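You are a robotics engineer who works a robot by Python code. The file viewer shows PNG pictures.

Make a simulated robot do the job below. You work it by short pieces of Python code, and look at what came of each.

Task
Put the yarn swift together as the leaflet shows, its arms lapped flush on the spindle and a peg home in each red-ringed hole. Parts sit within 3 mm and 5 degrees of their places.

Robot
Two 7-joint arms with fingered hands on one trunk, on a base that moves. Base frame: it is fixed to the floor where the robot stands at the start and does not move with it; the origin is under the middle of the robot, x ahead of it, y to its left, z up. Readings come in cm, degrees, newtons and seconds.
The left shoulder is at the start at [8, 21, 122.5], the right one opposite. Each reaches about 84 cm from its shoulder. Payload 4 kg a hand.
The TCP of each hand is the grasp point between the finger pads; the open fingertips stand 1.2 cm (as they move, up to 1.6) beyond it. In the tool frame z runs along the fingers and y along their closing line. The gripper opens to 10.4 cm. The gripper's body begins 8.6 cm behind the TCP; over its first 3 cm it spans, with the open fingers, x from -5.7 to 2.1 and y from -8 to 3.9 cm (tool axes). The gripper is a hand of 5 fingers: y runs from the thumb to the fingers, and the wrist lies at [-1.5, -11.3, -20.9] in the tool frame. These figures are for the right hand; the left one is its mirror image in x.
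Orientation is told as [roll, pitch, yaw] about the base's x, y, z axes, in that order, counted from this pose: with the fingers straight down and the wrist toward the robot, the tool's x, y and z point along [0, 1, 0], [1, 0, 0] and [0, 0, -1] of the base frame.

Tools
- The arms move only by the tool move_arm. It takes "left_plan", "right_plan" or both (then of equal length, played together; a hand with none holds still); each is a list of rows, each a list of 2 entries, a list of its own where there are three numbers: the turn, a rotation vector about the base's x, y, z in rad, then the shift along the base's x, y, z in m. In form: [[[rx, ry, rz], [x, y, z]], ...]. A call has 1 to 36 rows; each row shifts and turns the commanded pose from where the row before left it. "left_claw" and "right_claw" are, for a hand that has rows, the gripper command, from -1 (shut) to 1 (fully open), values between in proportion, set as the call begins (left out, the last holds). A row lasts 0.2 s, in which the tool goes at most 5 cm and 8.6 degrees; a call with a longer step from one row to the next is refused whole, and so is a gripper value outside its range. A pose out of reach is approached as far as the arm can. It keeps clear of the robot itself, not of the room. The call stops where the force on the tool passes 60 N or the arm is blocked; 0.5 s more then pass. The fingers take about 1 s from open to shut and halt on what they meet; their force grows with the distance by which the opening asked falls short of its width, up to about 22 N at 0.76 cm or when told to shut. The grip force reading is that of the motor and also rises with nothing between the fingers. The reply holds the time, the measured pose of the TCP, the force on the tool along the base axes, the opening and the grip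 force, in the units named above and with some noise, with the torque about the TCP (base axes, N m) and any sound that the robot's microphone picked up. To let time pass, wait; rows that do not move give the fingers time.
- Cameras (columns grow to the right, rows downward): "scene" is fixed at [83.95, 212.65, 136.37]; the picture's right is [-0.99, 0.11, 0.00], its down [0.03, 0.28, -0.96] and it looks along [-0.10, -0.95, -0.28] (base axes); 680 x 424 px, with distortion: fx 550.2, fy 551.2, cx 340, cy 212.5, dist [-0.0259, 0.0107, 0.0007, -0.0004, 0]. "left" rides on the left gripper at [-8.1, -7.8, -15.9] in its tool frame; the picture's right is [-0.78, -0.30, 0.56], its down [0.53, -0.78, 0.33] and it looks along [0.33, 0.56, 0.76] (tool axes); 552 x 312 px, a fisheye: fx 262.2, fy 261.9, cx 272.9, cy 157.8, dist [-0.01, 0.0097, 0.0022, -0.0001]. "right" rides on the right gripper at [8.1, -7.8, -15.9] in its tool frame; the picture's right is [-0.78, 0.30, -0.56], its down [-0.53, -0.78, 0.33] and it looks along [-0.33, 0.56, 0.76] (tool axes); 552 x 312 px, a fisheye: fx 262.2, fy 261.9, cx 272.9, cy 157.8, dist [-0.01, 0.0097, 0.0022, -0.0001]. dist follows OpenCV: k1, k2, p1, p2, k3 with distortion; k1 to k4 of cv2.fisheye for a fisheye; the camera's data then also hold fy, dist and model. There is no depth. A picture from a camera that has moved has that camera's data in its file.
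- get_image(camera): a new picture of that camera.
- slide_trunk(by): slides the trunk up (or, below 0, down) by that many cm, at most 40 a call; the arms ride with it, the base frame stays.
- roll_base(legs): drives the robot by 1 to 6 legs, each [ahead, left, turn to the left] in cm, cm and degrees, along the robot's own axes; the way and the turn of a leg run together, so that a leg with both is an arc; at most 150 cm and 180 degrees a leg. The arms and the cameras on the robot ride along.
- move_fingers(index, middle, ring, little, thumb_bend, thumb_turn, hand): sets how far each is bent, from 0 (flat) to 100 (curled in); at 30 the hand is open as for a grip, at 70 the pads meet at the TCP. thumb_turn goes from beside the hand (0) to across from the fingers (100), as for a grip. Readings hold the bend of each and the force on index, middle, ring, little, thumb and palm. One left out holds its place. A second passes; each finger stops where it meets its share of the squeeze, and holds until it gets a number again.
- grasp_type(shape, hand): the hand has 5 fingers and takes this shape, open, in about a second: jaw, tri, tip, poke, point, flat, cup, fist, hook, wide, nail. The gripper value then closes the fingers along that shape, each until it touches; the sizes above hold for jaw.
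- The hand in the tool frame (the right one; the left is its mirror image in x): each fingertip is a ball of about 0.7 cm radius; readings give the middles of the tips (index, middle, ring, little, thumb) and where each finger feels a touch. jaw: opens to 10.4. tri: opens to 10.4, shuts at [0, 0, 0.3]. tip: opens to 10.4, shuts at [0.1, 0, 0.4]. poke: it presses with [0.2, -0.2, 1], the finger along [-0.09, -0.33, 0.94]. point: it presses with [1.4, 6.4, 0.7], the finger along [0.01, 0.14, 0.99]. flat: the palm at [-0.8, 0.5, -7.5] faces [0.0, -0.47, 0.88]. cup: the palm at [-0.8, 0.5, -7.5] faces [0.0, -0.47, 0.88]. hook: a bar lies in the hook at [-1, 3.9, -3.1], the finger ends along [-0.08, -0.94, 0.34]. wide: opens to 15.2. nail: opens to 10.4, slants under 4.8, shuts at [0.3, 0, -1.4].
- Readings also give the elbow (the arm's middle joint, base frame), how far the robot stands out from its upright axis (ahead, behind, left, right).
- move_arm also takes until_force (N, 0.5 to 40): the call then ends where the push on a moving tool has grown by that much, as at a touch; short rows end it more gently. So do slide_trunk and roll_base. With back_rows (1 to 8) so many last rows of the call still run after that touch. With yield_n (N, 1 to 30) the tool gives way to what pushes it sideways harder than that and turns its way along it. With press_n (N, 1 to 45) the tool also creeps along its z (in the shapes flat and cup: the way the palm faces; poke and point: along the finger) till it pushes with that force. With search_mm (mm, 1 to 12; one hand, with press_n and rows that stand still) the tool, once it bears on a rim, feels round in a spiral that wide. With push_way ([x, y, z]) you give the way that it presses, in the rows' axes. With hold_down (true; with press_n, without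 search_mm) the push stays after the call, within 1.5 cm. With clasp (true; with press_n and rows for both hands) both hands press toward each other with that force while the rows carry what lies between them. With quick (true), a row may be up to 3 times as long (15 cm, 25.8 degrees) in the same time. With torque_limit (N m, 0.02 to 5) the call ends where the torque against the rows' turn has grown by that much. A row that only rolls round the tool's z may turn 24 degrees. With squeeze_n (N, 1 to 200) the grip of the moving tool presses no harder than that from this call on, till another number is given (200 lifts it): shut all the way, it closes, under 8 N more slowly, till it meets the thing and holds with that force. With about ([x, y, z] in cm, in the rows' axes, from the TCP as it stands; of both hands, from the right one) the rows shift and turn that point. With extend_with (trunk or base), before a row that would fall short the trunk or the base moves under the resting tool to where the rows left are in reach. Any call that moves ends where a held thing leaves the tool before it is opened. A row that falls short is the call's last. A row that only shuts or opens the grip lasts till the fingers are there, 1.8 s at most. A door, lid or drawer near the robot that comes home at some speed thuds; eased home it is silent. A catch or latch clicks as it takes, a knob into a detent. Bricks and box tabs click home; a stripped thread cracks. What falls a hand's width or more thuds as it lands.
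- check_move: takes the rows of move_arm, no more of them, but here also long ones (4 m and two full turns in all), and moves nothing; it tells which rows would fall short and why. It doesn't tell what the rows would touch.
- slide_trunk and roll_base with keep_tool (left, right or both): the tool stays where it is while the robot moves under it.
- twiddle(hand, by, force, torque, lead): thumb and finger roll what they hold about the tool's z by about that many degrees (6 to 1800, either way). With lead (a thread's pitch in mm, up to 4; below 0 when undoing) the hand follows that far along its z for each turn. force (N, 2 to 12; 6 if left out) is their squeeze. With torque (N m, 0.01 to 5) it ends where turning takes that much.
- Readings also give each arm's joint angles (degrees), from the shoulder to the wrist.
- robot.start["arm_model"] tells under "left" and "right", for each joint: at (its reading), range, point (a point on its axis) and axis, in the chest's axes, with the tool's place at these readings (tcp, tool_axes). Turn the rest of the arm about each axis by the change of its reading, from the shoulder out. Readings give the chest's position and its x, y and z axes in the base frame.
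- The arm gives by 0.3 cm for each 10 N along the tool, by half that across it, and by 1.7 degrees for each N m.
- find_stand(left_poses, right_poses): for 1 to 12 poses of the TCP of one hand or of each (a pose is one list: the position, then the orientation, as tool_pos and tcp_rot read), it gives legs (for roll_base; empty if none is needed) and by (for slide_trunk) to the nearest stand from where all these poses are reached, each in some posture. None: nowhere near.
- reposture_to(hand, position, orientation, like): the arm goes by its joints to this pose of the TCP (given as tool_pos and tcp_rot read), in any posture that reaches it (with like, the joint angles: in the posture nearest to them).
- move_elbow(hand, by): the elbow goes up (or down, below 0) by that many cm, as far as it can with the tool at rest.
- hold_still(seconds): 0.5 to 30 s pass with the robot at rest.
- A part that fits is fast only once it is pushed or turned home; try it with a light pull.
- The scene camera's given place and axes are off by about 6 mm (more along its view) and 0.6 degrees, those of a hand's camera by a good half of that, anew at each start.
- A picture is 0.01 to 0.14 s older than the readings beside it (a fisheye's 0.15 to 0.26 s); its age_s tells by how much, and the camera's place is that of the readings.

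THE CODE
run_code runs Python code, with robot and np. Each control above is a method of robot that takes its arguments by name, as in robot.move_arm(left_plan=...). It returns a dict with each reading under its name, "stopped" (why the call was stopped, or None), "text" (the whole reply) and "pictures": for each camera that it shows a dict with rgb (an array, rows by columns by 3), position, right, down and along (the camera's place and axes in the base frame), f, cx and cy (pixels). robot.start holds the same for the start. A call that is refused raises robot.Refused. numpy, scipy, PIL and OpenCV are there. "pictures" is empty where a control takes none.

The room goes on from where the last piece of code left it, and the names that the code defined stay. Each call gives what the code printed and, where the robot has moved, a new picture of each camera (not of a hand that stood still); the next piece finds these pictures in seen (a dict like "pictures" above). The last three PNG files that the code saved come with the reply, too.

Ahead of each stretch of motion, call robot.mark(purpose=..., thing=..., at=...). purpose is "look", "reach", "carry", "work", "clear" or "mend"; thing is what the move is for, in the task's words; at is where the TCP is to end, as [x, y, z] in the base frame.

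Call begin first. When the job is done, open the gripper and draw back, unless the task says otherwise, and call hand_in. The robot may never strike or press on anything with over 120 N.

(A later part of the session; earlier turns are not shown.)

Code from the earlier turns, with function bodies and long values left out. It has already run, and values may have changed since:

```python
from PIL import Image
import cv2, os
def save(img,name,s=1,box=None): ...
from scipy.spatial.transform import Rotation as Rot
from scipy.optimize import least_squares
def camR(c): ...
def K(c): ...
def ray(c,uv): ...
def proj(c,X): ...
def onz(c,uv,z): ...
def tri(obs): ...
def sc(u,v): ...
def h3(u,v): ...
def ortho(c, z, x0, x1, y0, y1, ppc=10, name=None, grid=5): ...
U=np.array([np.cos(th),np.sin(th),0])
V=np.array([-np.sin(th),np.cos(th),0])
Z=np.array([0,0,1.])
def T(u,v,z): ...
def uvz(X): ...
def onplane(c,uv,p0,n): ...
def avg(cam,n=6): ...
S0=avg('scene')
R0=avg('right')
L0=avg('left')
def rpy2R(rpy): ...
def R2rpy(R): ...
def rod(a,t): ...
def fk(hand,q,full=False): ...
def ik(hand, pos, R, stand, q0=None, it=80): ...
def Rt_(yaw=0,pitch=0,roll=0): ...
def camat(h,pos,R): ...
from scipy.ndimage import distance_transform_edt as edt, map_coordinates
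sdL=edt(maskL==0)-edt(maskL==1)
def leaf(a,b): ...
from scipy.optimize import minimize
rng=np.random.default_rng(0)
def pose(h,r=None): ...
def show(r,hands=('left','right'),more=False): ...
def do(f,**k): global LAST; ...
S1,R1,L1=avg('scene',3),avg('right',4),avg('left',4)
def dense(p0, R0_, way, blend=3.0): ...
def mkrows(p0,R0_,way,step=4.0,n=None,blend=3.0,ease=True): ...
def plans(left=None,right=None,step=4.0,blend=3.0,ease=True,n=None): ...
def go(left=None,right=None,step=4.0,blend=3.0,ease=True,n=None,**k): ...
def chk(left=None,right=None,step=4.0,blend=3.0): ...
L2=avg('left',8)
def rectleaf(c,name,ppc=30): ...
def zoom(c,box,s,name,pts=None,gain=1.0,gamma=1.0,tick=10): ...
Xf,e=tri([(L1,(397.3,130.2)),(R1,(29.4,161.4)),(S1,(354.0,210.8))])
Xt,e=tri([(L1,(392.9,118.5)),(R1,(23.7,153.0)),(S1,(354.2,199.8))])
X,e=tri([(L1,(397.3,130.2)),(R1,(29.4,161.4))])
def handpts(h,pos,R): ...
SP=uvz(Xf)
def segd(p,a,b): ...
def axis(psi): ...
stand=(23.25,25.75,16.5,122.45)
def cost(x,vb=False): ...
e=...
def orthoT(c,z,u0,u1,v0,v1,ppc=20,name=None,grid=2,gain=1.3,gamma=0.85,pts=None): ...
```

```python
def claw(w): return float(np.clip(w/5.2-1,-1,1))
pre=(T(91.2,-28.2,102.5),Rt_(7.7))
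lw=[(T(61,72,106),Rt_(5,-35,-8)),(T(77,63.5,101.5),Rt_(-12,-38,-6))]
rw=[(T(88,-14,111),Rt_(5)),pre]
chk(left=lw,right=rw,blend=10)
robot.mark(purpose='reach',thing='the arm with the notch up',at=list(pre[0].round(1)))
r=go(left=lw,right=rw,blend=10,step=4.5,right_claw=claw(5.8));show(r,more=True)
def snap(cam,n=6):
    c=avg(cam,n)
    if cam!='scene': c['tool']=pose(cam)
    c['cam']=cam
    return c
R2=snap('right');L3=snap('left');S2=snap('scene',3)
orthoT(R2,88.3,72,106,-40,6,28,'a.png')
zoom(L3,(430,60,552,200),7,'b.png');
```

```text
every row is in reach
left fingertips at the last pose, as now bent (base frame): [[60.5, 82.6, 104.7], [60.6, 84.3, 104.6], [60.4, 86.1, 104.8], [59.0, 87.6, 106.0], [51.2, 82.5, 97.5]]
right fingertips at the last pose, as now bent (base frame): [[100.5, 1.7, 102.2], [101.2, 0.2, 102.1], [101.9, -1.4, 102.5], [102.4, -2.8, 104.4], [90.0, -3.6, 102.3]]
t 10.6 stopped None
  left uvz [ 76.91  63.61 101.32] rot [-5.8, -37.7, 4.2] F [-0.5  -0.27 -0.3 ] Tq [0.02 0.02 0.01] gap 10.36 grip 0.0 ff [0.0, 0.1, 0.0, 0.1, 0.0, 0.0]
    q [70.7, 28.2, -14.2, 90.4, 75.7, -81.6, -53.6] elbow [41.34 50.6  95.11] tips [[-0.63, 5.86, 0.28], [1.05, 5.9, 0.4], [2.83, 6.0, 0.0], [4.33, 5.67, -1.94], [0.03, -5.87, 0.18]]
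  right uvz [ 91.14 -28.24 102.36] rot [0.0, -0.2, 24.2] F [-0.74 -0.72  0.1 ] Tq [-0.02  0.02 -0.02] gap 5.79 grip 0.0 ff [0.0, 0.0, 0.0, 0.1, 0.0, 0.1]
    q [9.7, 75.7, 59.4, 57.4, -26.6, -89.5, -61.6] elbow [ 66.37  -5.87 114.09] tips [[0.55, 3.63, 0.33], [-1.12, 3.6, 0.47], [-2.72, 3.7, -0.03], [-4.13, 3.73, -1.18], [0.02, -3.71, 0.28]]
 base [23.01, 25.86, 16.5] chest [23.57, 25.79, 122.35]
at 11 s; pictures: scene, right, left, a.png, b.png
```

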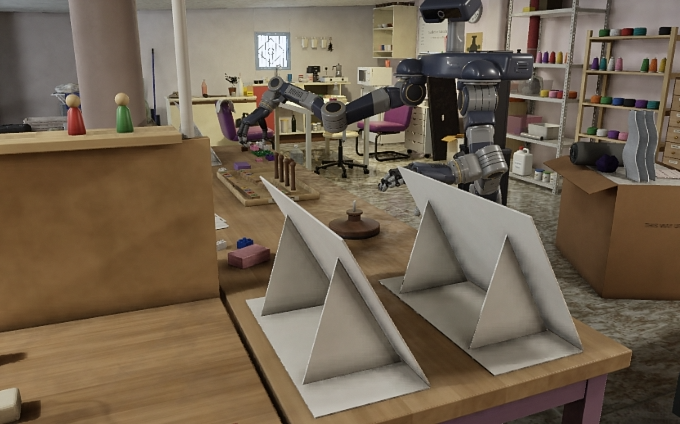

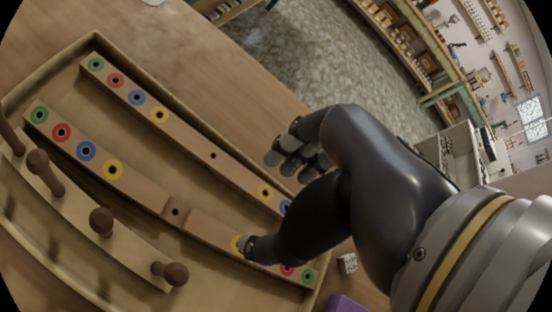

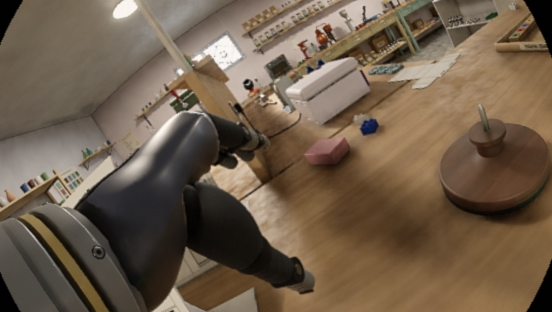

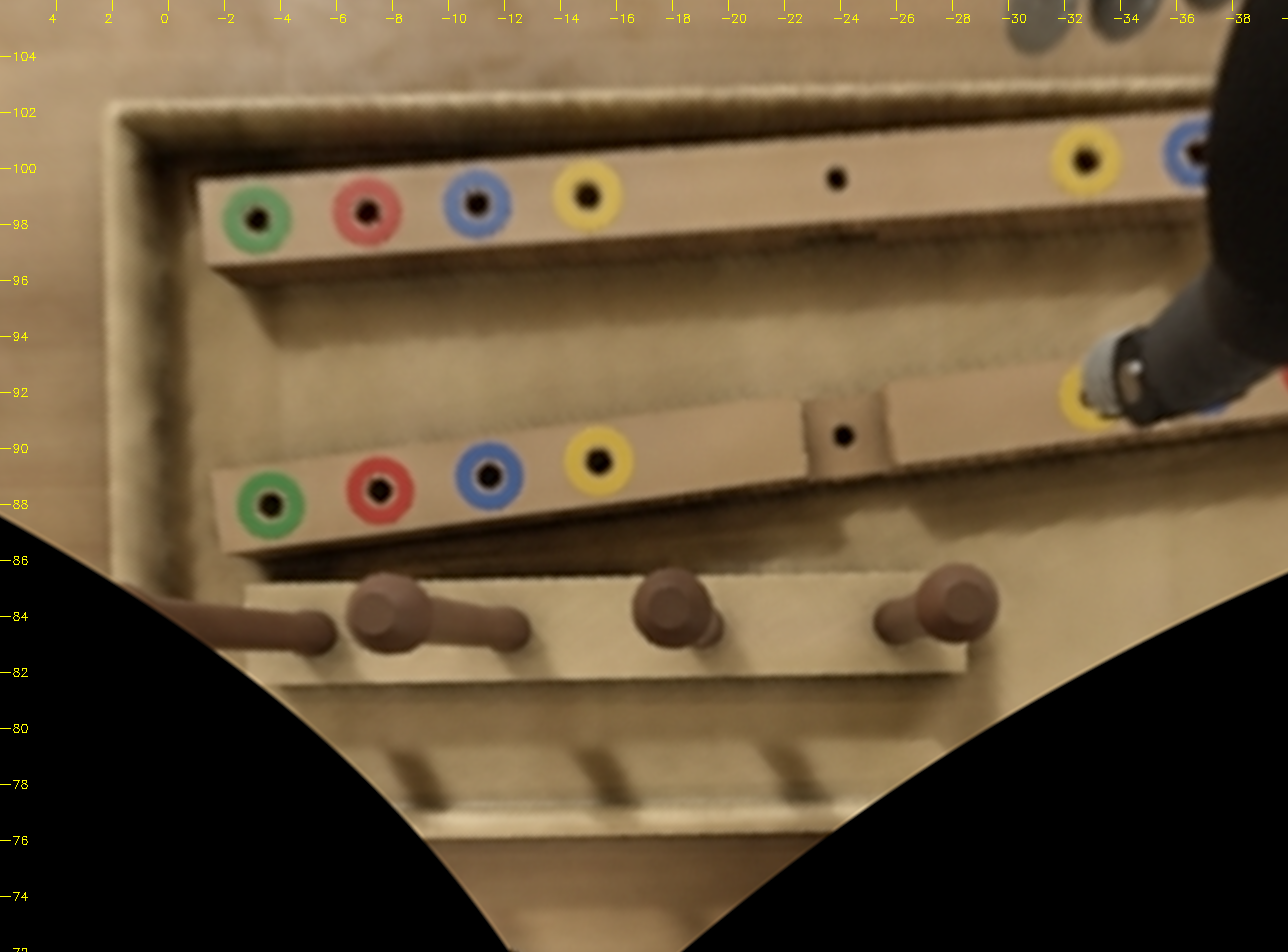

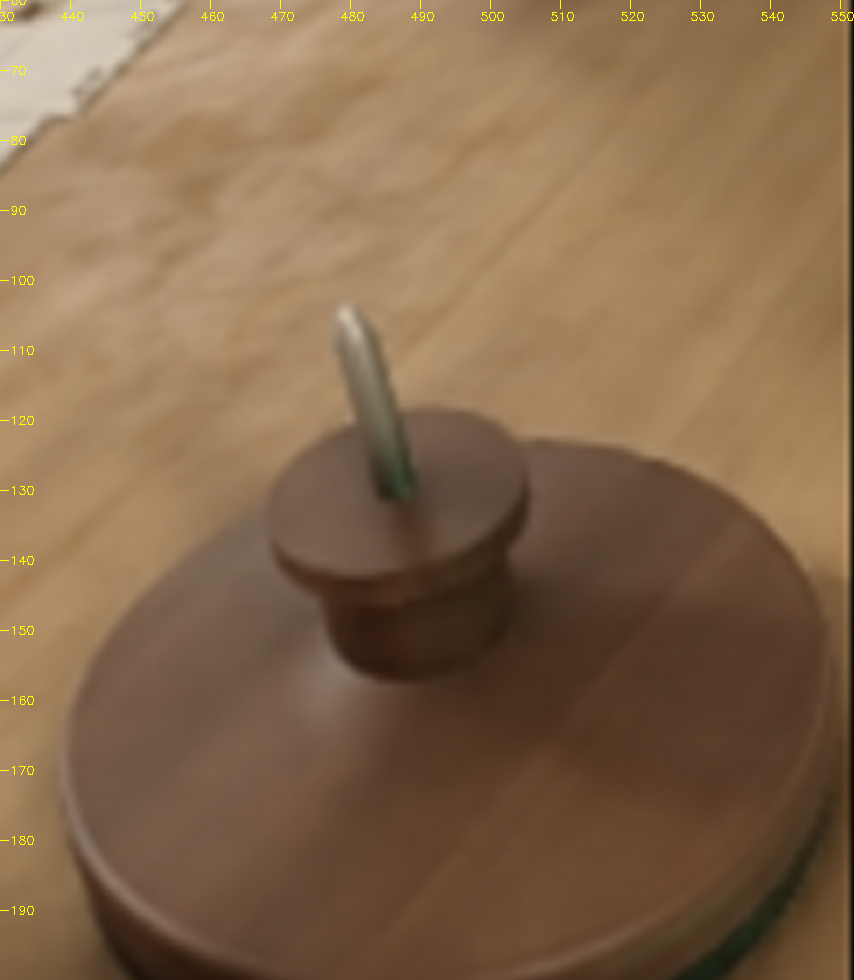

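```python
for c,nm in [(R0,'right'),(L0,'left')]: c['tool']=pose(nm,robot.start);c['cam']=nm
R1['cam']='right';L1['cam']='left';L2['cam']='left'
for c in (S0,S1): c['cam']='scene'
for c in (R0,R2,L0,L3):
    p,Rr=c['tool'];print(c['cam'],np.round(Rr.T@(c['position']-p),3),np.round((camR(c)@Rr).ravel(),4).tolist())
def patch(c,X,half,ppc=25,ax=None):
    a,b=(U,V) if ax is None else ax
    g=np.arange(-half,half+1e-6,1/ppc);Vv,Uu=np.meshgrid(g,g)
    P3=X+Uu[...,None]*a+Vv[...,None]*b
    uv=proj(c,P3.reshape(-1,3)).astype(np.float32).reshape(Uu.shape+(2,))
    return cv2.remap(c['rgb'].astype(np.float32),uv[...,0],uv[...,1],cv2.INTER_CUBIC),Uu,Vv
from scipy.special import erf
def ringfit(c,X,r1=1.2,r0=0.42,ax=None,hole_only=False):
    # fits a coloured disc with a dark hole; returns the pixel of its middle
    a,b=(U,V) if ax is None else ax
    X=np.array(X,float)
    for it in range(3):
        img,Uu,Vv=patch(c,X,1.5,20,ax);m=np.hypot(Uu,Vv)<(0.95 if hole_only else 1.42)
        I=img[m];uu=Uu[m];vv=Vv[m]
        if not hole_only:
            I=I/(I.sum(1,keepdims=True)+30)*300;keep=np.hypot(uu,vv)>0.8;I=I[keep];uu=uu[keep];vv=vv[keep]
        def f(x):
            d=np.hypot(uu-x[0],vv-x[1]);A=np.c_[np.ones(len(d)),erf((d-x[2])/abs(x[3]))]
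            return (A@np.linalg.lstsq(A,I,rcond=None)[0]-I).ravel()
        o=least_squares(f,[0,0,r0 if hole_only else r1,0.2],bounds=([-.7,-.7,(0.25 if hole_only else 1.0),0.05],[.7,.7,(0.6 if hole_only else 1.4),0.5]))
        X=X+o.x[0]*a+o.x[1]*b
    return proj(c,X),X,o.x[2],np.sqrt(np.mean(o.fun**2))
def armpt(cen,psi,s,z): a=axis(psi);return T(cen[0]+s*a[0],cen[1]+s*a[1],z)
OBS=[]  # (view, name, pixel, sigma)
def addrings(c,arm,cen,psi,z,ss,off=(0,0)):
    for s in ss:
        uv,X,rr,res=ringfit(c,armpt(np.array(cen)+off,psi,s*0.985,z),hole_only=(s==0))
        OBS.append((c,(arm,s),uv,0.3));print(arm,s,uv,uvz(X),round(rr,2),round(res,1))
A1=((90.7,-24.2),7.7);A2=((99.6,-23.9),4.1)
addrings(R2,'A',*A1,88.3,[21,17,13,9,-21]);addrings(R2,'B',*A2,88.3,[21,17,13,9,0,-9])
addrings(R0,'A',*A1,88.2,[17,9,-9,-13,-17,-21]);addrings(R0,'B',*A2,88.2,[21,17,13,9,0,-9,-13,-17,-21])
addrings(R1,'A',*A1,88.2,[9,-9],(0.2,-0.4));addrings(R1,'B',*A2,88.2,[21],(0.3,-0.3))
addrings(L0,'A',*A1,88.2,[21,13],(0.8,-0.7));addrings(L0,'B',*A2,88.2,[21,17],(1.1,-0.7))
```

```text
right [  8.25  -7.84 -15.8 ] [-0.7767, 0.2955, -0.5563, -0.5337, -0.7778, 0.3321, -0.3345, 0.5548, 0.7617]
right [  8.18  -7.77 -15.87] [-0.7754, 0.2972, -0.5573, -0.5361, -0.776, 0.3321, -0.3337, 0.5563, 0.761]
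left [ -8.21  -7.87 -15.77] [-0.774, -0.2962, 0.5597, 0.5362, -0.7769, 0.3302, 0.3371, 0.5555, 0.7601]
left [ -8.24  -7.9  -15.78] [-0.7762, -0.2961, 0.5567, 0.5354, -0.7759, 0.3339, 0.333, 0.5571, 0.7608]
A 21 [ 38.98 114.22] [87.97 -3.65 88.3 ] 1.16 1.3
A 17 [ 60.94 131.96] [88.48 -7.56 88.3 ] 1.18 1.3
A 13 [ 85.47 150.35] [ 89.01 -11.47  88.3 ] 1.18 1.2
A 9 [111.99 169.37] [ 89.52 -15.38  88.3 ] 1.22 0.8
A -21 [307.32 276.  ] [ 93.45 -44.94  88.3 ] 1.18 1.4
B 21 [95.39 63.76] [98.17 -3.16 88.3 ] 1.17 1.3
B 17 [114.96  79.92] [98.41 -7.11 88.3 ] 1.2 1.5
B 13 [136.39  96.72] [ 98.72 -11.03  88.3 ] 1.18 1.4
B 9 [159.16 114.62] [ 98.99 -15.    88.3 ] 1.25 0.8
B 0 [212.88 155.17] [ 99.62 -23.87  88.3 ] 0.37 3.0
B -9 [264.78 192.67] [100.24 -32.77  88.3 ] 1.23 0.8
A 17 [166.84  47.13] [88.47 -7.48 88.2 ] 1.16 1.5
A 9 [198.57  56.52] [ 89.55 -15.33  88.2 ] 1.3 0.9
A -9 [263.14  78.67] [ 91.85 -33.05  88.2 ] 1.02 1.3
A -13 [276.06  83.11] [ 92.51 -37.07  88.2 ] 1.13 1.4
A -17 [287.98  87.67] [ 93.04 -41.01  88.2 ] 1.04 1.6
A -21 [299.15  91.98] [ 93.59 -44.93  88.2 ] 1.2 1.2
B 21 [163.76  16.07] [98.24 -3.03 88.2 ] 1.18 1.1
B 17 [178.11  21.42] [98.42 -7.03 88.2 ] 1.14 1.7
B 13 [192.33  26.22] [ 98.86 -10.95  88.2 ] 1.18 1.7
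B 9 [206.41  32.  ] [ 99.01 -14.97  88.2 ] 1.12 0.9
B 0 [236.75  44.29] [ 99.68 -23.86  88.2 ] 0.37 3.1
B -9 [265.03  56.91] [100.26 -32.79  88.2 ] 1.0 1.5
B -13 [276.77  62.12] [100.64 -36.75  88.2 ] 1.24 1.4
B -17 [287.96  67.54] [100.89 -40.71  88.2 ] 1.07 1.7
B -21 [298.84  72.76] [101.23 -44.76  88.2 ] 1.18 1.0
A 9 [309.08 263.63] [ 89.75 -15.74  88.2 ] 1.32 1.0
A -9 [358.22 276.09] [ 92.08 -33.58  88.2 ] 1.17 0.9
B 21 [277.88 204.62] [98.59 -3.33 88.2 ] 1.17 1.6
A 21 [311.88  25.9 ] [88.86 -4.12 88.2 ] 1.17 1.5
A 13 [330.03   4.27] [ 89.79 -12.17  88.2 ] 1.17 1.3
B 21 [286.9  18.1] [99.43 -3.74 88.2 ] 1.19 1.4
B 17 [296.09   8.17] [99.67 -7.78 88.2 ] 1.09 1.9
at 11 s; pictures: none, as the robot has not moved
```

```python
OBS=[o for o in OBS if not (o[1]==('B',17) and o[0] is L0) and not (o[1]==('A',13) and o[0] is L0)]
OBS+=[(L1,'foot',(397.3,130.2),.4),(R1,'foot',(29.4,161.4),.4),(S1,'foot',(354.0,210.8),.5),(L3,'foot',(486.3,129.6),.4),
      (L1,'tip',(392.9,118.5),.7),(R1,'tip',(23.7,153.0),.7),(S1,'tip',(354.2,199.8),.6),(L3,'tip',(479.7,104.2),.5)]
tiles=[]
for c,ctr in [(L1,(312,35)),(R1,(143,43)),(L3,(366,122)),(S1,(234,244))]:
    tiles.append(zoom(c,(ctr[0]-22,ctr[1]-22,ctr[0]+22,ctr[1]+22),12,None,gain=1.2,gamma=0.8))
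Image.fromarray(np.vstack([np.hstack(tiles[:2]),np.hstack(tiles[2:])])).save('a.png')
tiles=[]
for c,ctr in [(L1,(272,66)),(R1,(103,22)),(L3,(327,150)),(S1,(249,256))]:
    tiles.append(zoom(c,(ctr[0]-26,ctr[1]-22,ctr[0]+26,ctr[1]+22),12,None,gain=1.2,gamma=0.9))
Image.fromarray(np.vstack([np.hstack(tiles[:2]),np.hstack(tiles[2:])])).save('b.png')
zoom(R2,(0,90,220,312),6,'c.png',gain=1.5,gamma=0.8);
```

```text
at 11 s; pictures: a.png, b.png, c.png
```

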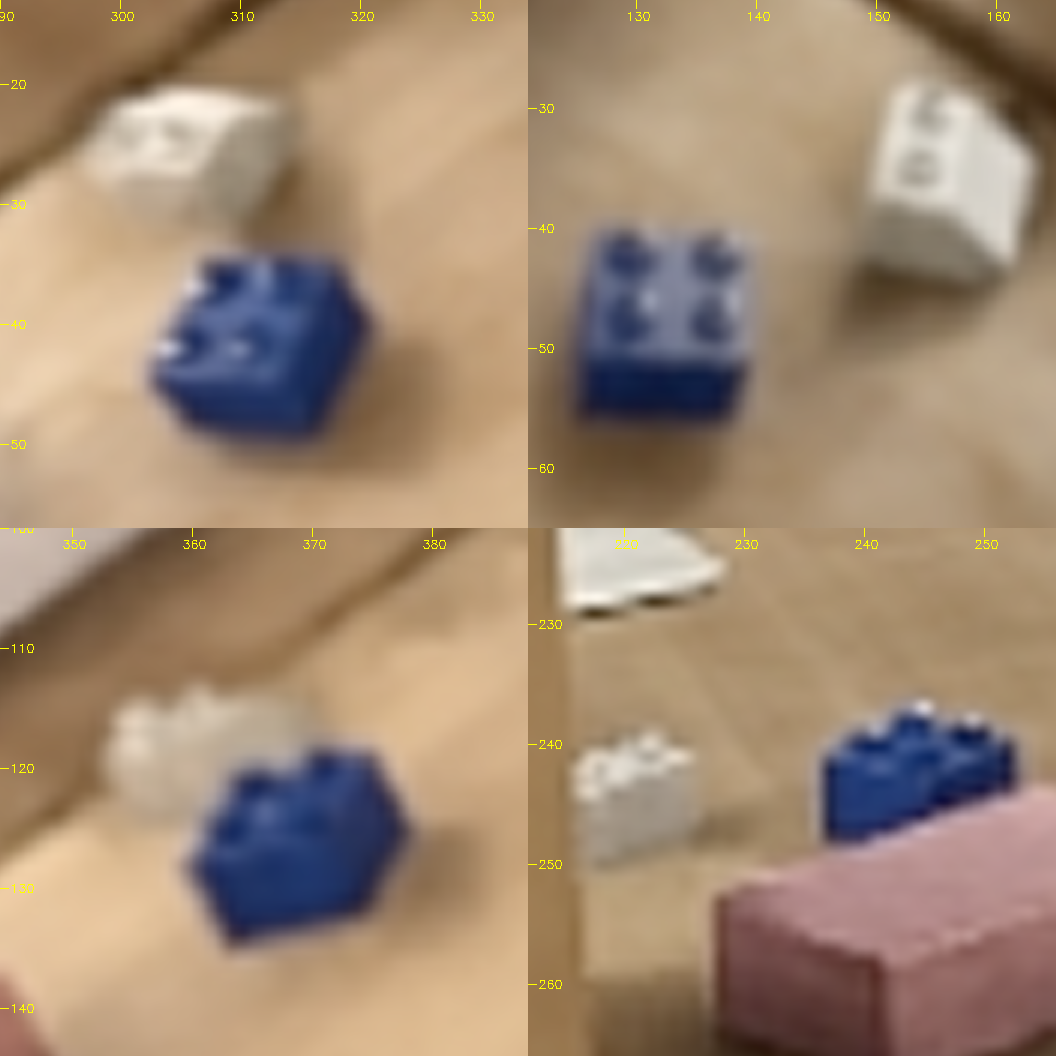

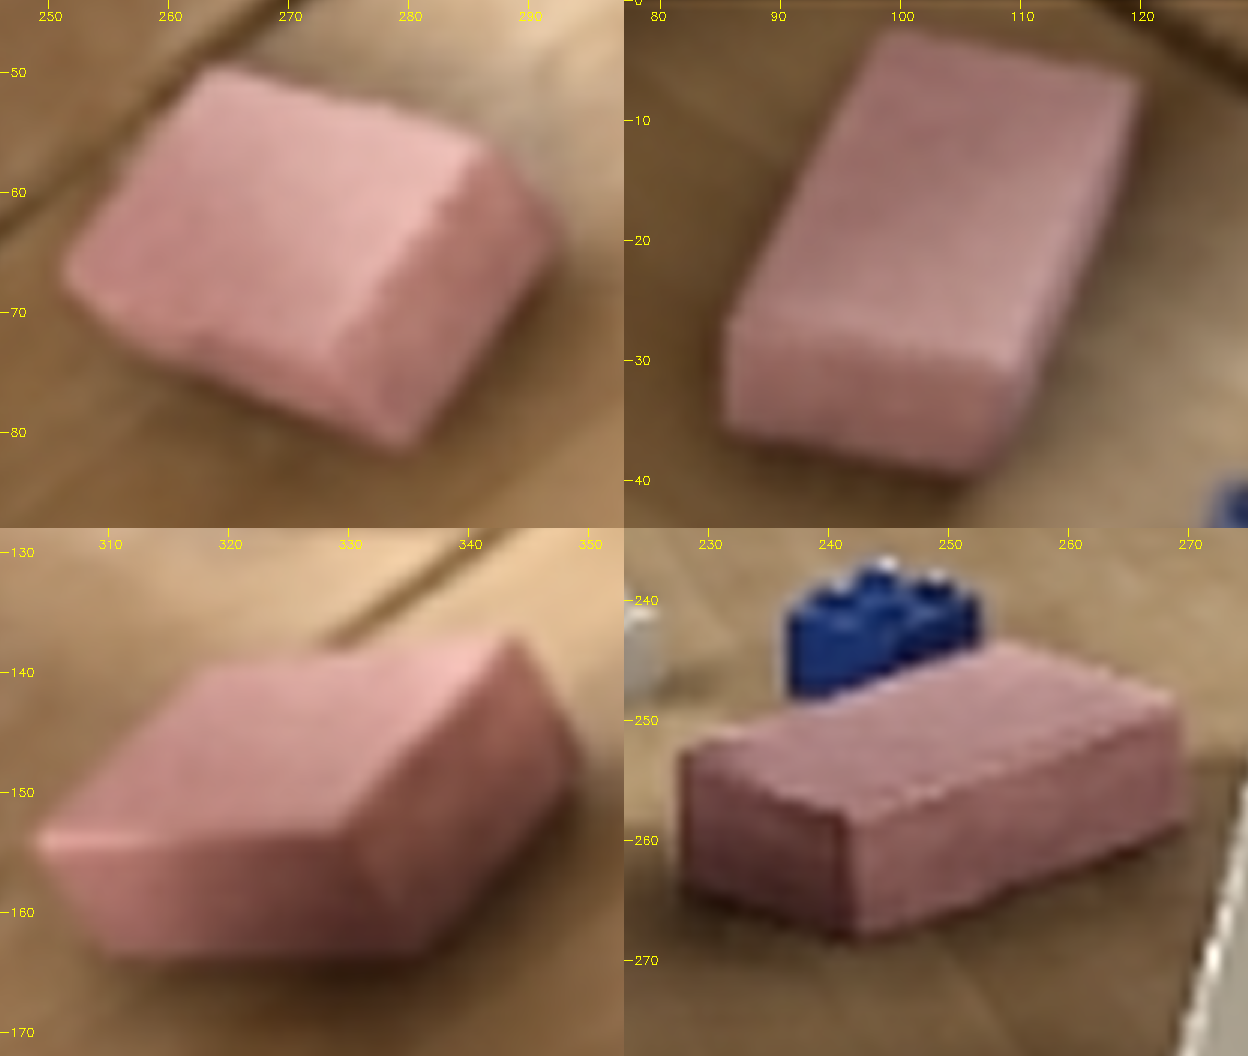

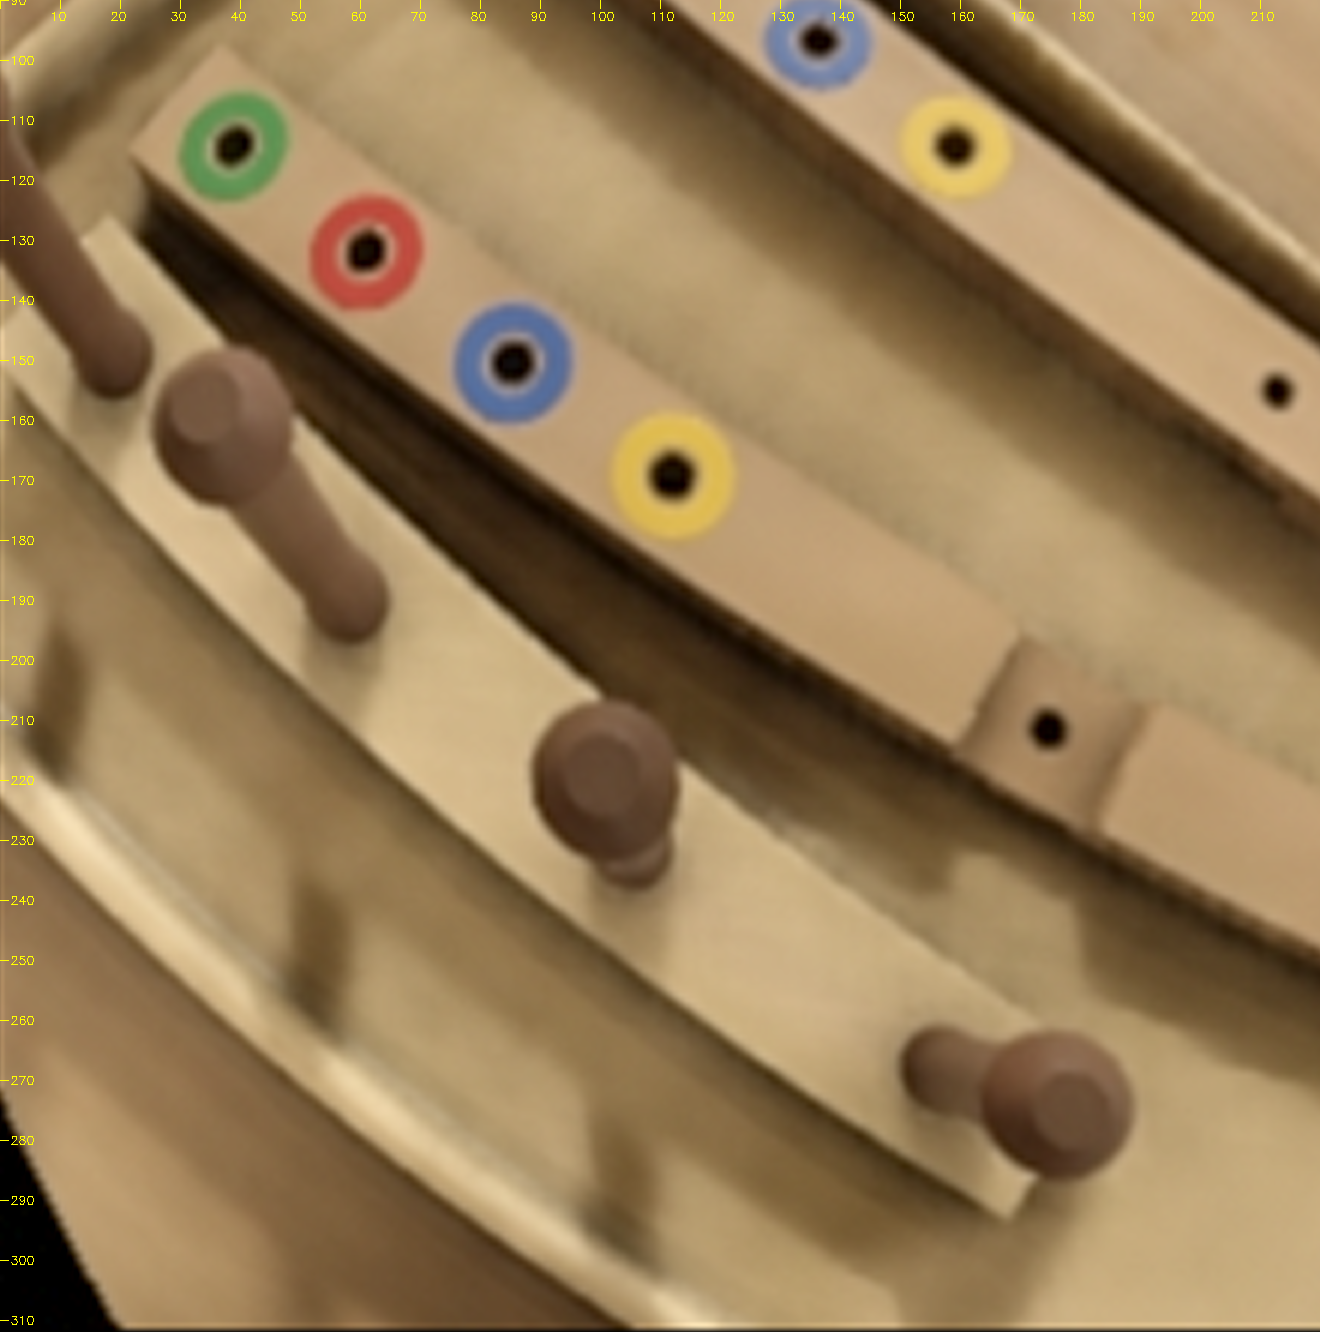

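```python
def add(c,d,s=0.6):
    for k,v in d.items(): OBS.append((c,k,v,s))
add(L1,dict(pa=(263.5,49.3),pb=(286,56.3),pc=(273.5,73.2),pd=(250.8,66.5),pcb=(279.8,81.7)))
add(L3,dict(pa=(317.5,139.5),pb=(344,136.7),pc=(329.5,153.5),pd=(303.8,154),pcb=(335.3,164),pdb=(310,163.8)))
add(R1,dict(pa=(98,2.3),pb=(119.8,6.5),pc=(109,30.3),pd=(85.7,26),pcb=(107,39.7),pdb=(85.3,36)))
add(S1,dict(pa=(227.5,252.3),pb=(255,243.3),pc=(269.5,248.5),pd=(242,258),pcb=(269.7,258.5),pdb=(242.3,268.2)))
add(R2,dict(k2=(37.2,161),k3=(100.9,219.7),k4=(176.2,274.2),b1=(18.8,148.8),b2=(57.9,189.8),b3=(105.3,231.2),b4=(157,268)),0.4)
add(R0,dict(k1=(160.4,27.9),k2=(193.3,40.6),k3=(225,54.3),k4=(255.3,67.1),b1=(149.9,57.9),b2=(178.8,68.4),b3=(207.6,79.6),b4=(234.9,90.6)),0.6)
s8=lambda u,v:(210+(u+.5)/8-.5,140+(v+.5)/8-.5)
add(S1,dict(k1=s8(661,192),k2=s8(617,165),b1=s8(666,393),b2=s8(617,361),b3=s8(573,329),b4=s8(533,303)),0.6)
add(R2,{'Anotch':(174.7,211.7)},0.3);add(R0,{'Anotch':(100+(787+.5)/6-.5,(420+.5)/6-.5)},0.5)
def corr(c,m,v=None):
    # m: shift (camera axes, cm) and turn (camera axes, deg)
    d=dict(c);A=camR(c);Uq,_,Vq=np.linalg.svd(A);A=Uq@Vq
    m=np.array(m)+(0 if v is None else v)
    d['position']=np.array(c['position'])+m[:3]@A
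    A=Rot.from_rotvec(np.radians(m[3:])).as_matrix().T@A
    d['right'],d['down'],d['along']=A;return d
MOUNT={k:np.zeros(6) for k in('right','left','scene')}
PAR={'A':np.array([90.7,-24.2,7.7]),'B':np.array([99.6,-23.9,4.1]),'geo':np.array([88.3,8.9,3.94]),'sp':np.array([79.1,40.2,91.7,95.1]),'pegz':np.array([97.3,88.6])}
def world(P_,k):
    if isinstance(k,tuple):
        a=P_[k[0]];g=P_['geo'];s=k[1];d=0 if s==0 else np.sign(s)*(g[1]+g[2]*(abs(s)-9)/4)
        return armpt(a[:2],a[2],d,g[0] if len(a)==3 else a[3])
    if k=='foot': return T(*P_['sp'][:3])
    if k=='tip': return T(*P_['sp'][[0,1,3]])
    if k=='Anotch': return T(*P_['A'][:2],P_[k][0])
    if k[0] in 'kb' and len(k)==2: return T(*P_['peg'+k[1]],P_['pegz'][0 if k[0]=='k' else 1])
    return P_[k]
for i in range(4): PAR['peg%d'%(i+1)]=np.array([83.5,-5.2-6.9*i])
PAR['Anotch']=np.array([87.4])
for k in ['pa','pb','pc','pd','pcb','pdb']: PAR[k]=tri([(o[0],o[2]) for o in OBS if o[1]==k])[0]
VIEWC={}
def BA(verbose=True,vs=(0.04,0.06),extra=None):
    views=[];
    for o in OBS:
        if not any(o[0] is v for v in views): views.append(o[0])
    keys=list(PAR);sz=[len(PAR[k]) for k in keys]
    x0=np.concatenate([MOUNT[k] for k in MOUNT]+[np.zeros(6*len(views))]+[PAR[k] for k in keys])
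    grp=[[o for o in OBS if o[0] is v] for v in views]
    def unpack(x):
        M={k:x[6*i:6*i+6] for i,k in enumerate(MOUNT)};vv=x[18:18+6*len(views)].reshape(-1,6);P_={};j=18+6*len(views)
        for k,n in zip(keys,sz): P_[k]=x[j:j+n];j+=n
        return M,vv,P_
    def f(x,raw=False):
        M,vv,P_=unpack(x);out=[];rs=[]
        for v,g,dv in zip(views,grp,vv):
            c=corr(v,M[v['cam']],dv);e=proj(c,[world(P_,o[1]) for o in g])-np.array([o[2] for o in g]);rs.append(e)
            out.append((e/np.array([o[3] for o in g])[:,None]).ravel())
        if raw: return rs
        out+=[M['right']/np.r_[[.2]*3,[.25]*3],M['left']/np.r_[[.2]*3,[.25]*3],M['scene']/np.r_[.5,.5,1,[.5]*3],(vv/np.r_[[vs[0]]*3,[vs[1]]*3]).ravel()]
        if extra: out.append(extra(P_))
        out.append((x-x0)[18+6*len(views):]/100)
        return np.concatenate(out)
    o=least_squares(f,x0,loss='soft_l1',f_scale=2);M,vv,P_=unpack(o.x)
    sd=unpack(np.sqrt(np.diag(np.linalg.inv(o.jac.T@o.jac))))
    for k in M: MOUNT[k]=M[k].copy()
    for k in P_: PAR[k]=P_[k].copy()
    for v,dv in zip(views,vv): VIEWC[id(v)]=dv.copy()
    if verbose:
        for k in M: print(k,M[k],'+-',sd[0][k])
        for k in P_:
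            if k[0]!='p' or k[1]=='e': print(k,P_[k],'+-',sd[2][k])
        for v,e,dv in zip(views,f(o.x,True),vv): print(v['cam'],len(e),'rms',np.sqrt((e**2).mean()).round(2),dv)
def C(c): return corr(c,MOUNT[c['cam']],VIEWC.get(id(c)))
BA();print('table',PAR['pcb'][2],PAR['pdb'][2])
```

```text
right [ 0.31  0.15 -0.56  0.01 -0.11  0.46] +- [0.2  0.17 0.19 0.09 0.09 0.1 ]
left [-0.09 -0.22  0.25 -0.26  0.29 -0.23] +- [0.17 0.18 0.15 0.19 0.21 0.2 ]
scene [ 0.24  0.17  0.66  0.33 -0.39 -0.34] +- [0.4  0.38 0.86 0.14 0.15 0.3 ]
A [ 90.39 -24.25   7.12] +- [0.17 0.2  0.14]
B [ 99.33 -23.95   3.47] +- [0.17 0.2  0.15]
geo [88.84  8.91  3.97] +- [0.22 0.03 0.01]
sp [79.   40.27 92.46 95.78] +- [0.13 0.17 0.19 0.19]
pegz [98.32 89.06] +- [0.22 0.23]
peg1 [83.2  -5.13] +- [0.15 0.18]
peg2 [ 83.27 -12.14] +- [0.15 0.18]
peg3 [ 83.37 -19.06] +- [0.16 0.19]
peg4 [ 83.45 -25.98] +- [0.16 0.2 ]
Anotch [87.91] +- [0.25]
right 19 rms 0.16 [ 0.   -0.01 -0.01 -0.01  0.01  0.02]
right 24 rms 0.17 [-0.    0.01  0.01 -0.04 -0.   -0.01]
right 11 rms 12.14 [ 0.01 -0.   -0.01  0.05 -0.01  0.01]
left 2 rms 0.05 [-0.    0.    0.   -0.01 -0.01 -0.  ]
left 7 rms 0.68 [-0.02 -0.02  0.02  0.02 -0.01 -0.01]
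scene 14 rms 0.65 [ 0.    0.    0.    0.   -0.01 -0.  ]
left 8 rms 0.54 [ 0.02  0.01 -0.01 -0.03  0.03 -0.  ]
table 86.40893127675459 86.48832390121154
at 11 s; pictures: none, as the robot has not moved
```

```python
for o in OBS:
    if o[0] is R1 or o[0] is S1 or o[0] is L1 or o[0] is L3: print(o[0]['cam'],o[1],o[2],proj(C(o[0]),world(PAR,o[1])))
```

```text
right ('A', 9) [309.08 263.63] [309.07 263.44]
right ('A', -9) [358.22 276.09] [358.42 275.94]
right ('B', 21) [277.88 204.62] [277.71 204.87]
left foot (397.3, 130.2) [396.42 129.8 ]
right foot (29.4, 161.4) [ 29.49 161.66]
scene foot (354.0, 210.8) [354.03 210.87]
left foot (486.3, 129.6) [486.41 129.7 ]
left tip (392.9, 118.5) [392.52 118.89]
right tip (23.7, 153.0) [ 23.65 153.97]
scene tip (354.2, 199.8) [354.15 199.71]
left tip (479.7, 104.2) [479.86 104.  ]
left pa (263.5, 49.3) [262.72  49.68]
left pb (286, 56.3) [286.22  55.02]
left pc (273.5, 73.2) [274.31  73.74]
left pd (250.8, 66.5) [251.59  67.2 ]
left pcb (279.8, 81.7) [280.47  81.14]
left pa (317.5, 139.5) [316.69 139.8 ]
left pb (344, 136.7) [342.9  136.53]
left pc (329.5, 153.5) [330.03 152.75]
left pd (303.8, 154) [303.82 154.69]
left pcb (335.3, 164) [335.97 163.89]
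left pdb (310, 163.8) [310.51 164.53]
right pa (98, 2.3) [118.29   7.49]
right pb (119.8, 6.5) [109.27  31.54]
right pc (109, 30.3) [87.62 28.98]
right pd (85.7, 26) [97.59  4.98]
right pcb (107, 39.7) [86.11 37.58]
right pdb (85.3, 36) [95.71 14.21]
scene pa (227.5, 252.3) [227.87 251.78]
scene pb (255, 243.3) [253.88 243.29]
scene pc (269.5, 248.5) [268.06 248.84]
scene pd (242, 258) [242.88 257.74]
scene pcb (269.7, 258.5) [269.4  259.09]
scene pdb (242.3, 268.2) [244.79 268.36]
scene k1 (292.1875, 163.5625) [292.2  163.43]
scene k2 (286.6875, 160.1875) [286.29 160.01]
scene b1 (292.8125, 188.6875) [292.72 188.82]
scene b2 (286.6875, 184.6875) [286.86 184.66]
scene b3 (281.1875, 180.6875) [281.33 180.82]
scene b4 (276.1875, 177.4375) [276.15 177.18]
at 11 s; pictures: none, as the robot has not moved
```

```python
OBS=[o for o in OBS if not(o[0] is R1 and isinstance(o[1],str) and o[1][0]=='p')]
add(R1,dict(pd=(98,2.3),pa=(119.8,6.5),pb=(109,30.3),pc=(85.7,26),pcb=(85.3,36)))
OBS=[(o[0],o[1],o[2],1.2) if (isinstance(o[1],str) and o[1][0]=='p') else o for o in OBS]
BA();print('table',PAR['pcb'][2],PAR['pdb'][2])
```

```text
right [ 0.19  0.08 -0.32 -0.03 -0.12  0.32] +- [0.18 0.16 0.17 0.09 0.09 0.1 ]
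left [-0.07 -0.15  0.09 -0.26  0.06  0.06] +- [0.17 0.16 0.14 0.18 0.18 0.19]
scene [ 0.1   0.05 -0.14  0.22 -0.37 -0.16] +- [0.39 0.39 0.77 0.14 0.15 0.31]
A [ 90.49 -24.21   7.22] +- [0.16 0.18 0.13]
B [ 99.41 -23.9    3.58] +- [0.16 0.18 0.15]
geo [88.67  8.9   3.96] +- [0.2  0.03 0.01]
sp [79.03 40.27 92.22 95.57] +- [0.12 0.16 0.18 0.17]
pegz [98.14 88.87] +- [0.2  0.21]
peg1 [83.29 -5.12] +- [0.14 0.17]
peg2 [ 83.37 -12.12] +- [0.14 0.17]
peg3 [ 83.48 -19.02] +- [0.15 0.17]
peg4 [ 83.57 -25.94] +- [0.15 0.18]
Anotch [87.73] +- [0.23]
right 19 rms 0.15 [ 0.01 -0.   -0.02  0.    0.    0.03]
right 24 rms 0.17 [ 0.01 -0.    0.01 -0.    0.01  0.01]
right 10 rms 0.36 [-0.01  0.01  0.   -0.   -0.02 -0.02]
left 2 rms 0.1 [ 0.01  0.01  0.01 -0.04  0.02  0.02]
left 7 rms 0.49 [-0.02 -0.03  0.01  0.03 -0.03 -0.03]
scene 14 rms 0.2 [ 0.  0. -0.  0. -0. -0.]
left 8 rms 0.31 [ 0.01  0.01 -0.01 -0.    0.01  0.01]
table 86.42145401967166 86.47266523275513
at 11 s; pictures: none, as the robot has not moved
```

```python
a=PAR['A'];g=armpt(a[:2],a[2],-4.4,88.25);Rg=Rt_(a[2])
robot.mark(purpose='reach',thing='the arm with the notch up',at=list(g.round(1)))
r=go(right=[(g+[0,0,3.2],Rg)],step=3.5);show(r,['right'])
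r=go(right=[(g,Rg)],step=0.8,until_force=4);show(r,['right'],True)
R3=snap('right')
orthoT(C(R3),88.67,80,106,-36,-4,36,'a.png');
```

```text
t 12.2 stopped None
  right uvz [ 91.09 -28.54  91.52] rot [0.1, 0.0, 23.6] F [-0.15  0.56 -0.3 ] Tq [ 0.   -0.02 -0.01] gap 5.79 grip 0.2 ff [0.0, 0.1, 0.1, 0.0, 0.0, 0.1]
t 14.3 stopped None
  right uvz [ 90.98 -28.66  88.31] rot [0.1, 0.0, 23.6] F [-0.27  0.5  -0.1 ] Tq [ 0.02  0.02 -0.01] gap 5.79 grip 0.1 ff [0.0, 0.0, 0.0, 0.1, 0.0, 0.0]
    q [10.8, 62.6, 64.4, 50.8, -19.3, -74.0, -67.0] elbow [ 63.46  -6.26 107.83] tips [[0.55, 3.63, 0.33], [-1.12, 3.6, 0.47], [-2.72, 3.7, -0.03], [-4.13, 3.73, -1.18], [0.02, -3.71, 0.28]]
 base [23.01, 25.86, 16.5] chest [23.53, 25.84, 122.66]
at 14 s; pictures: scene, right, a.png
```

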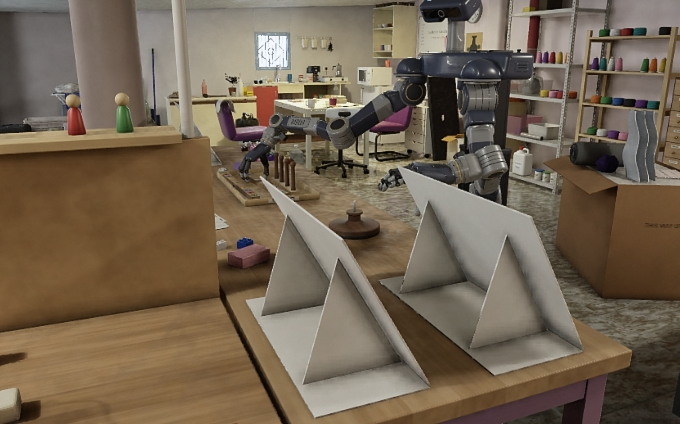

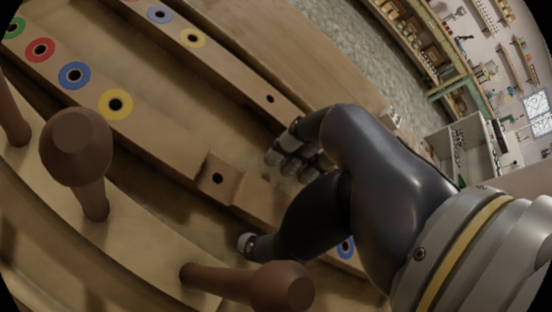

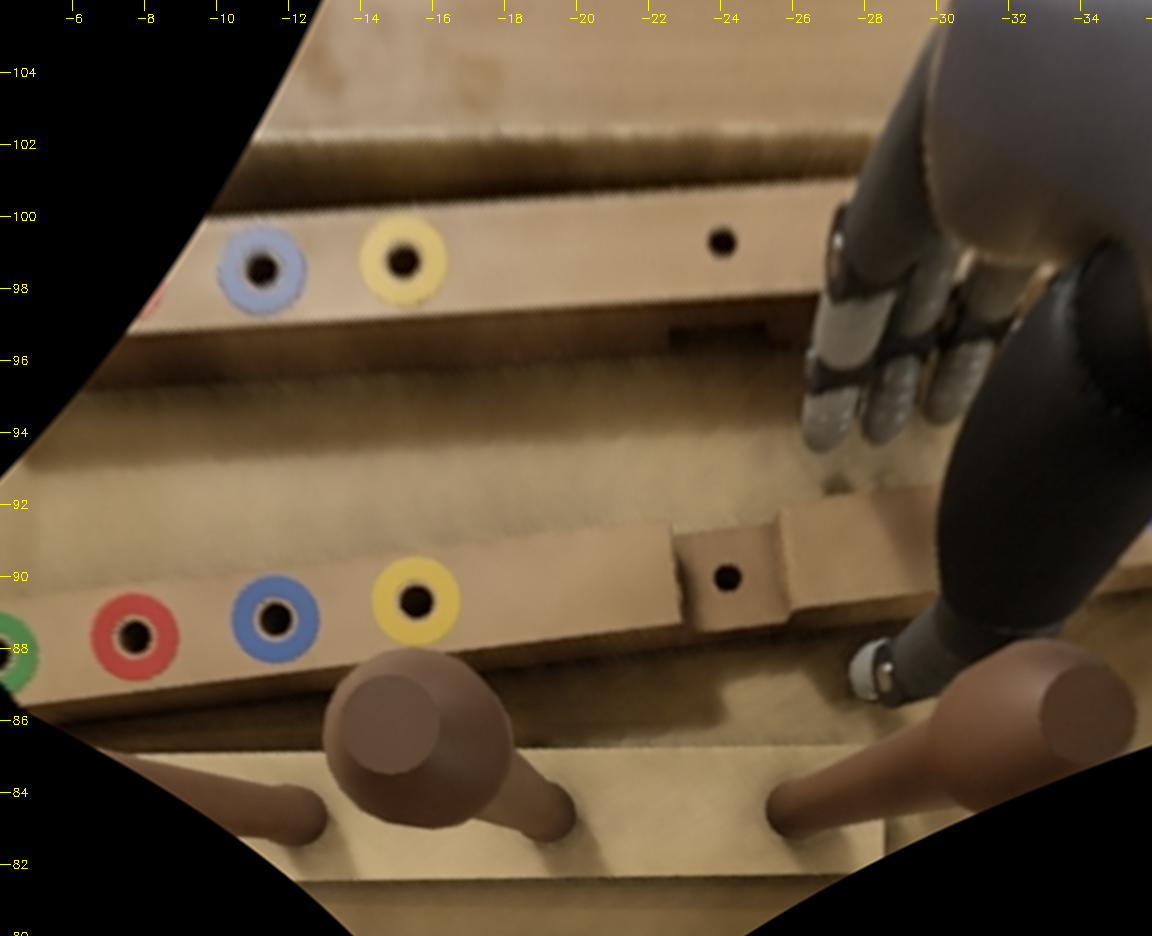

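```python
def addr(c,arm,ss,sig=0.25,P_=None):
    for s in ss:
        cc=C(c);uv,X,rr,res=ringfit(cc,world(PAR,(arm,s)),hole_only=(s==0))
        OBS.append((c,(arm,s),uv,sig));print(arm,s,uv,uvz(X),round(rr,2),round(res,1))
addr(R3,'A',[17,13,9]);addr(R3,'B',[13,9,0])
uv,X,rr,res=ringfit(C(R3),world(PAR,'Anotch'),hole_only=True);print(uv,uvz(X),rr);OBS.append((R3,'Anotch',uv,0.25))
BA()
robot.mark(purpose='reach',thing='the arm with the notch up',at=list(g.round(1)))
zero=[[0,0,0],[0,0,0]]
r=do(robot.move_arm,right_plan=[zero],right_claw=-1);show(r,['right'],True)
```

```text
A 17 [39.55 49.1 ] [88.31 -7.73 88.67] 1.2 1.5
A 13 [74.03 74.65] [ 88.81 -11.64  88.67] 1.21 1.4
A 9 [114.9  104.19] [ 89.28 -15.56  88.67] 1.24 1.1
B 13 [159.57  13.89] [ 98.51 -11.26  88.67] 1.22 1.4
B 9 [192.52  38.11] [ 98.74 -15.25  88.67] 1.27 1.2
B 0 [269.76  98.44] [ 99.27 -24.06  88.67] 0.39 2.7
[217.2  177.95] [ 90.42 -24.36  87.73] 0.4040214237566089
right [ 0.23  0.07 -0.31 -0.08 -0.09  0.32] +- [0.18 0.15 0.17 0.08 0.08 0.1 ]
left [-0.05 -0.16  0.11 -0.24  0.1   0.09] +- [0.17 0.17 0.14 0.18 0.18 0.19]
scene [ 0.09  0.03 -0.15  0.2  -0.37 -0.16] +- [0.39 0.39 0.77 0.14 0.14 0.31]
A [ 90.49 -24.35   7.17] +- [0.15 0.17 0.13]
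B [ 99.43 -24.06   3.55] +- [0.16 0.17 0.14]
geo [88.6   8.91  3.97] +- [0.2  0.02 0.01]
sp [79.04 40.23 92.2  95.55] +- [0.12 0.16 0.18 0.17]
pegz [98.11 88.82] +- [0.2  0.21]
peg1 [83.3  -5.22] +- [0.14 0.16]
peg2 [ 83.38 -12.22] +- [0.14 0.16]
peg3 [ 83.48 -19.13] +- [0.14 0.17]
peg4 [ 83.56 -26.06] +- [0.15 0.18]
Anotch [87.7] +- [0.2]
right 19 rms 0.17 [ 0.03  0.04 -0.   -0.04  0.03  0.02]
right 24 rms 0.16 [ 0.01  0.    0.01 -0.02  0.02  0.03]
right 10 rms 0.36 [-0.01  0.01  0.    0.   -0.03 -0.02]
left 2 rms 0.1 [ 0.01  0.01  0.01 -0.04  0.02  0.02]
left 7 rms 0.49 [-0.02 -0.03  0.01  0.03 -0.03 -0.03]
scene 14 rms 0.2 [ 0.    0.   -0.    0.   -0.01 -0.  ]
left 8 rms 0.3 [ 0.01  0.01 -0.01 -0.01  0.01  0.01]
right 7 rms 0.12 [-0.02 -0.05 -0.02  0.05 -0.02 -0.01]
t 16.4 stopped None
  right uvz [ 90.93 -28.64  88.3 ] rot [0.0, 0.0, 23.7] F [-0.28 -0.23 -0.1 ] Tq [ 0.02 -0.05  0.09] gap 2.26 grip 21.6 ff [11.0, 5.2, 3.2, 0.1, 19.4, 0.0]
    q [10.7, 62.5, 64.4, 51.0, -19.2, -74.1, -67.1] elbow [ 63.46  -6.26 107.83] tips [[0.47, 1.78, 0.37], [-1.12, 1.8, 0.26], [-2.83, 1.69, 0.09], [-4.37, 1.45, -1.2], [0.08, -2.11, 0.31]]
 base [23.01, 25.86, 16.5] chest [23.53, 25.84, 122.66]
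at 16 s; pictures: scene, right
```

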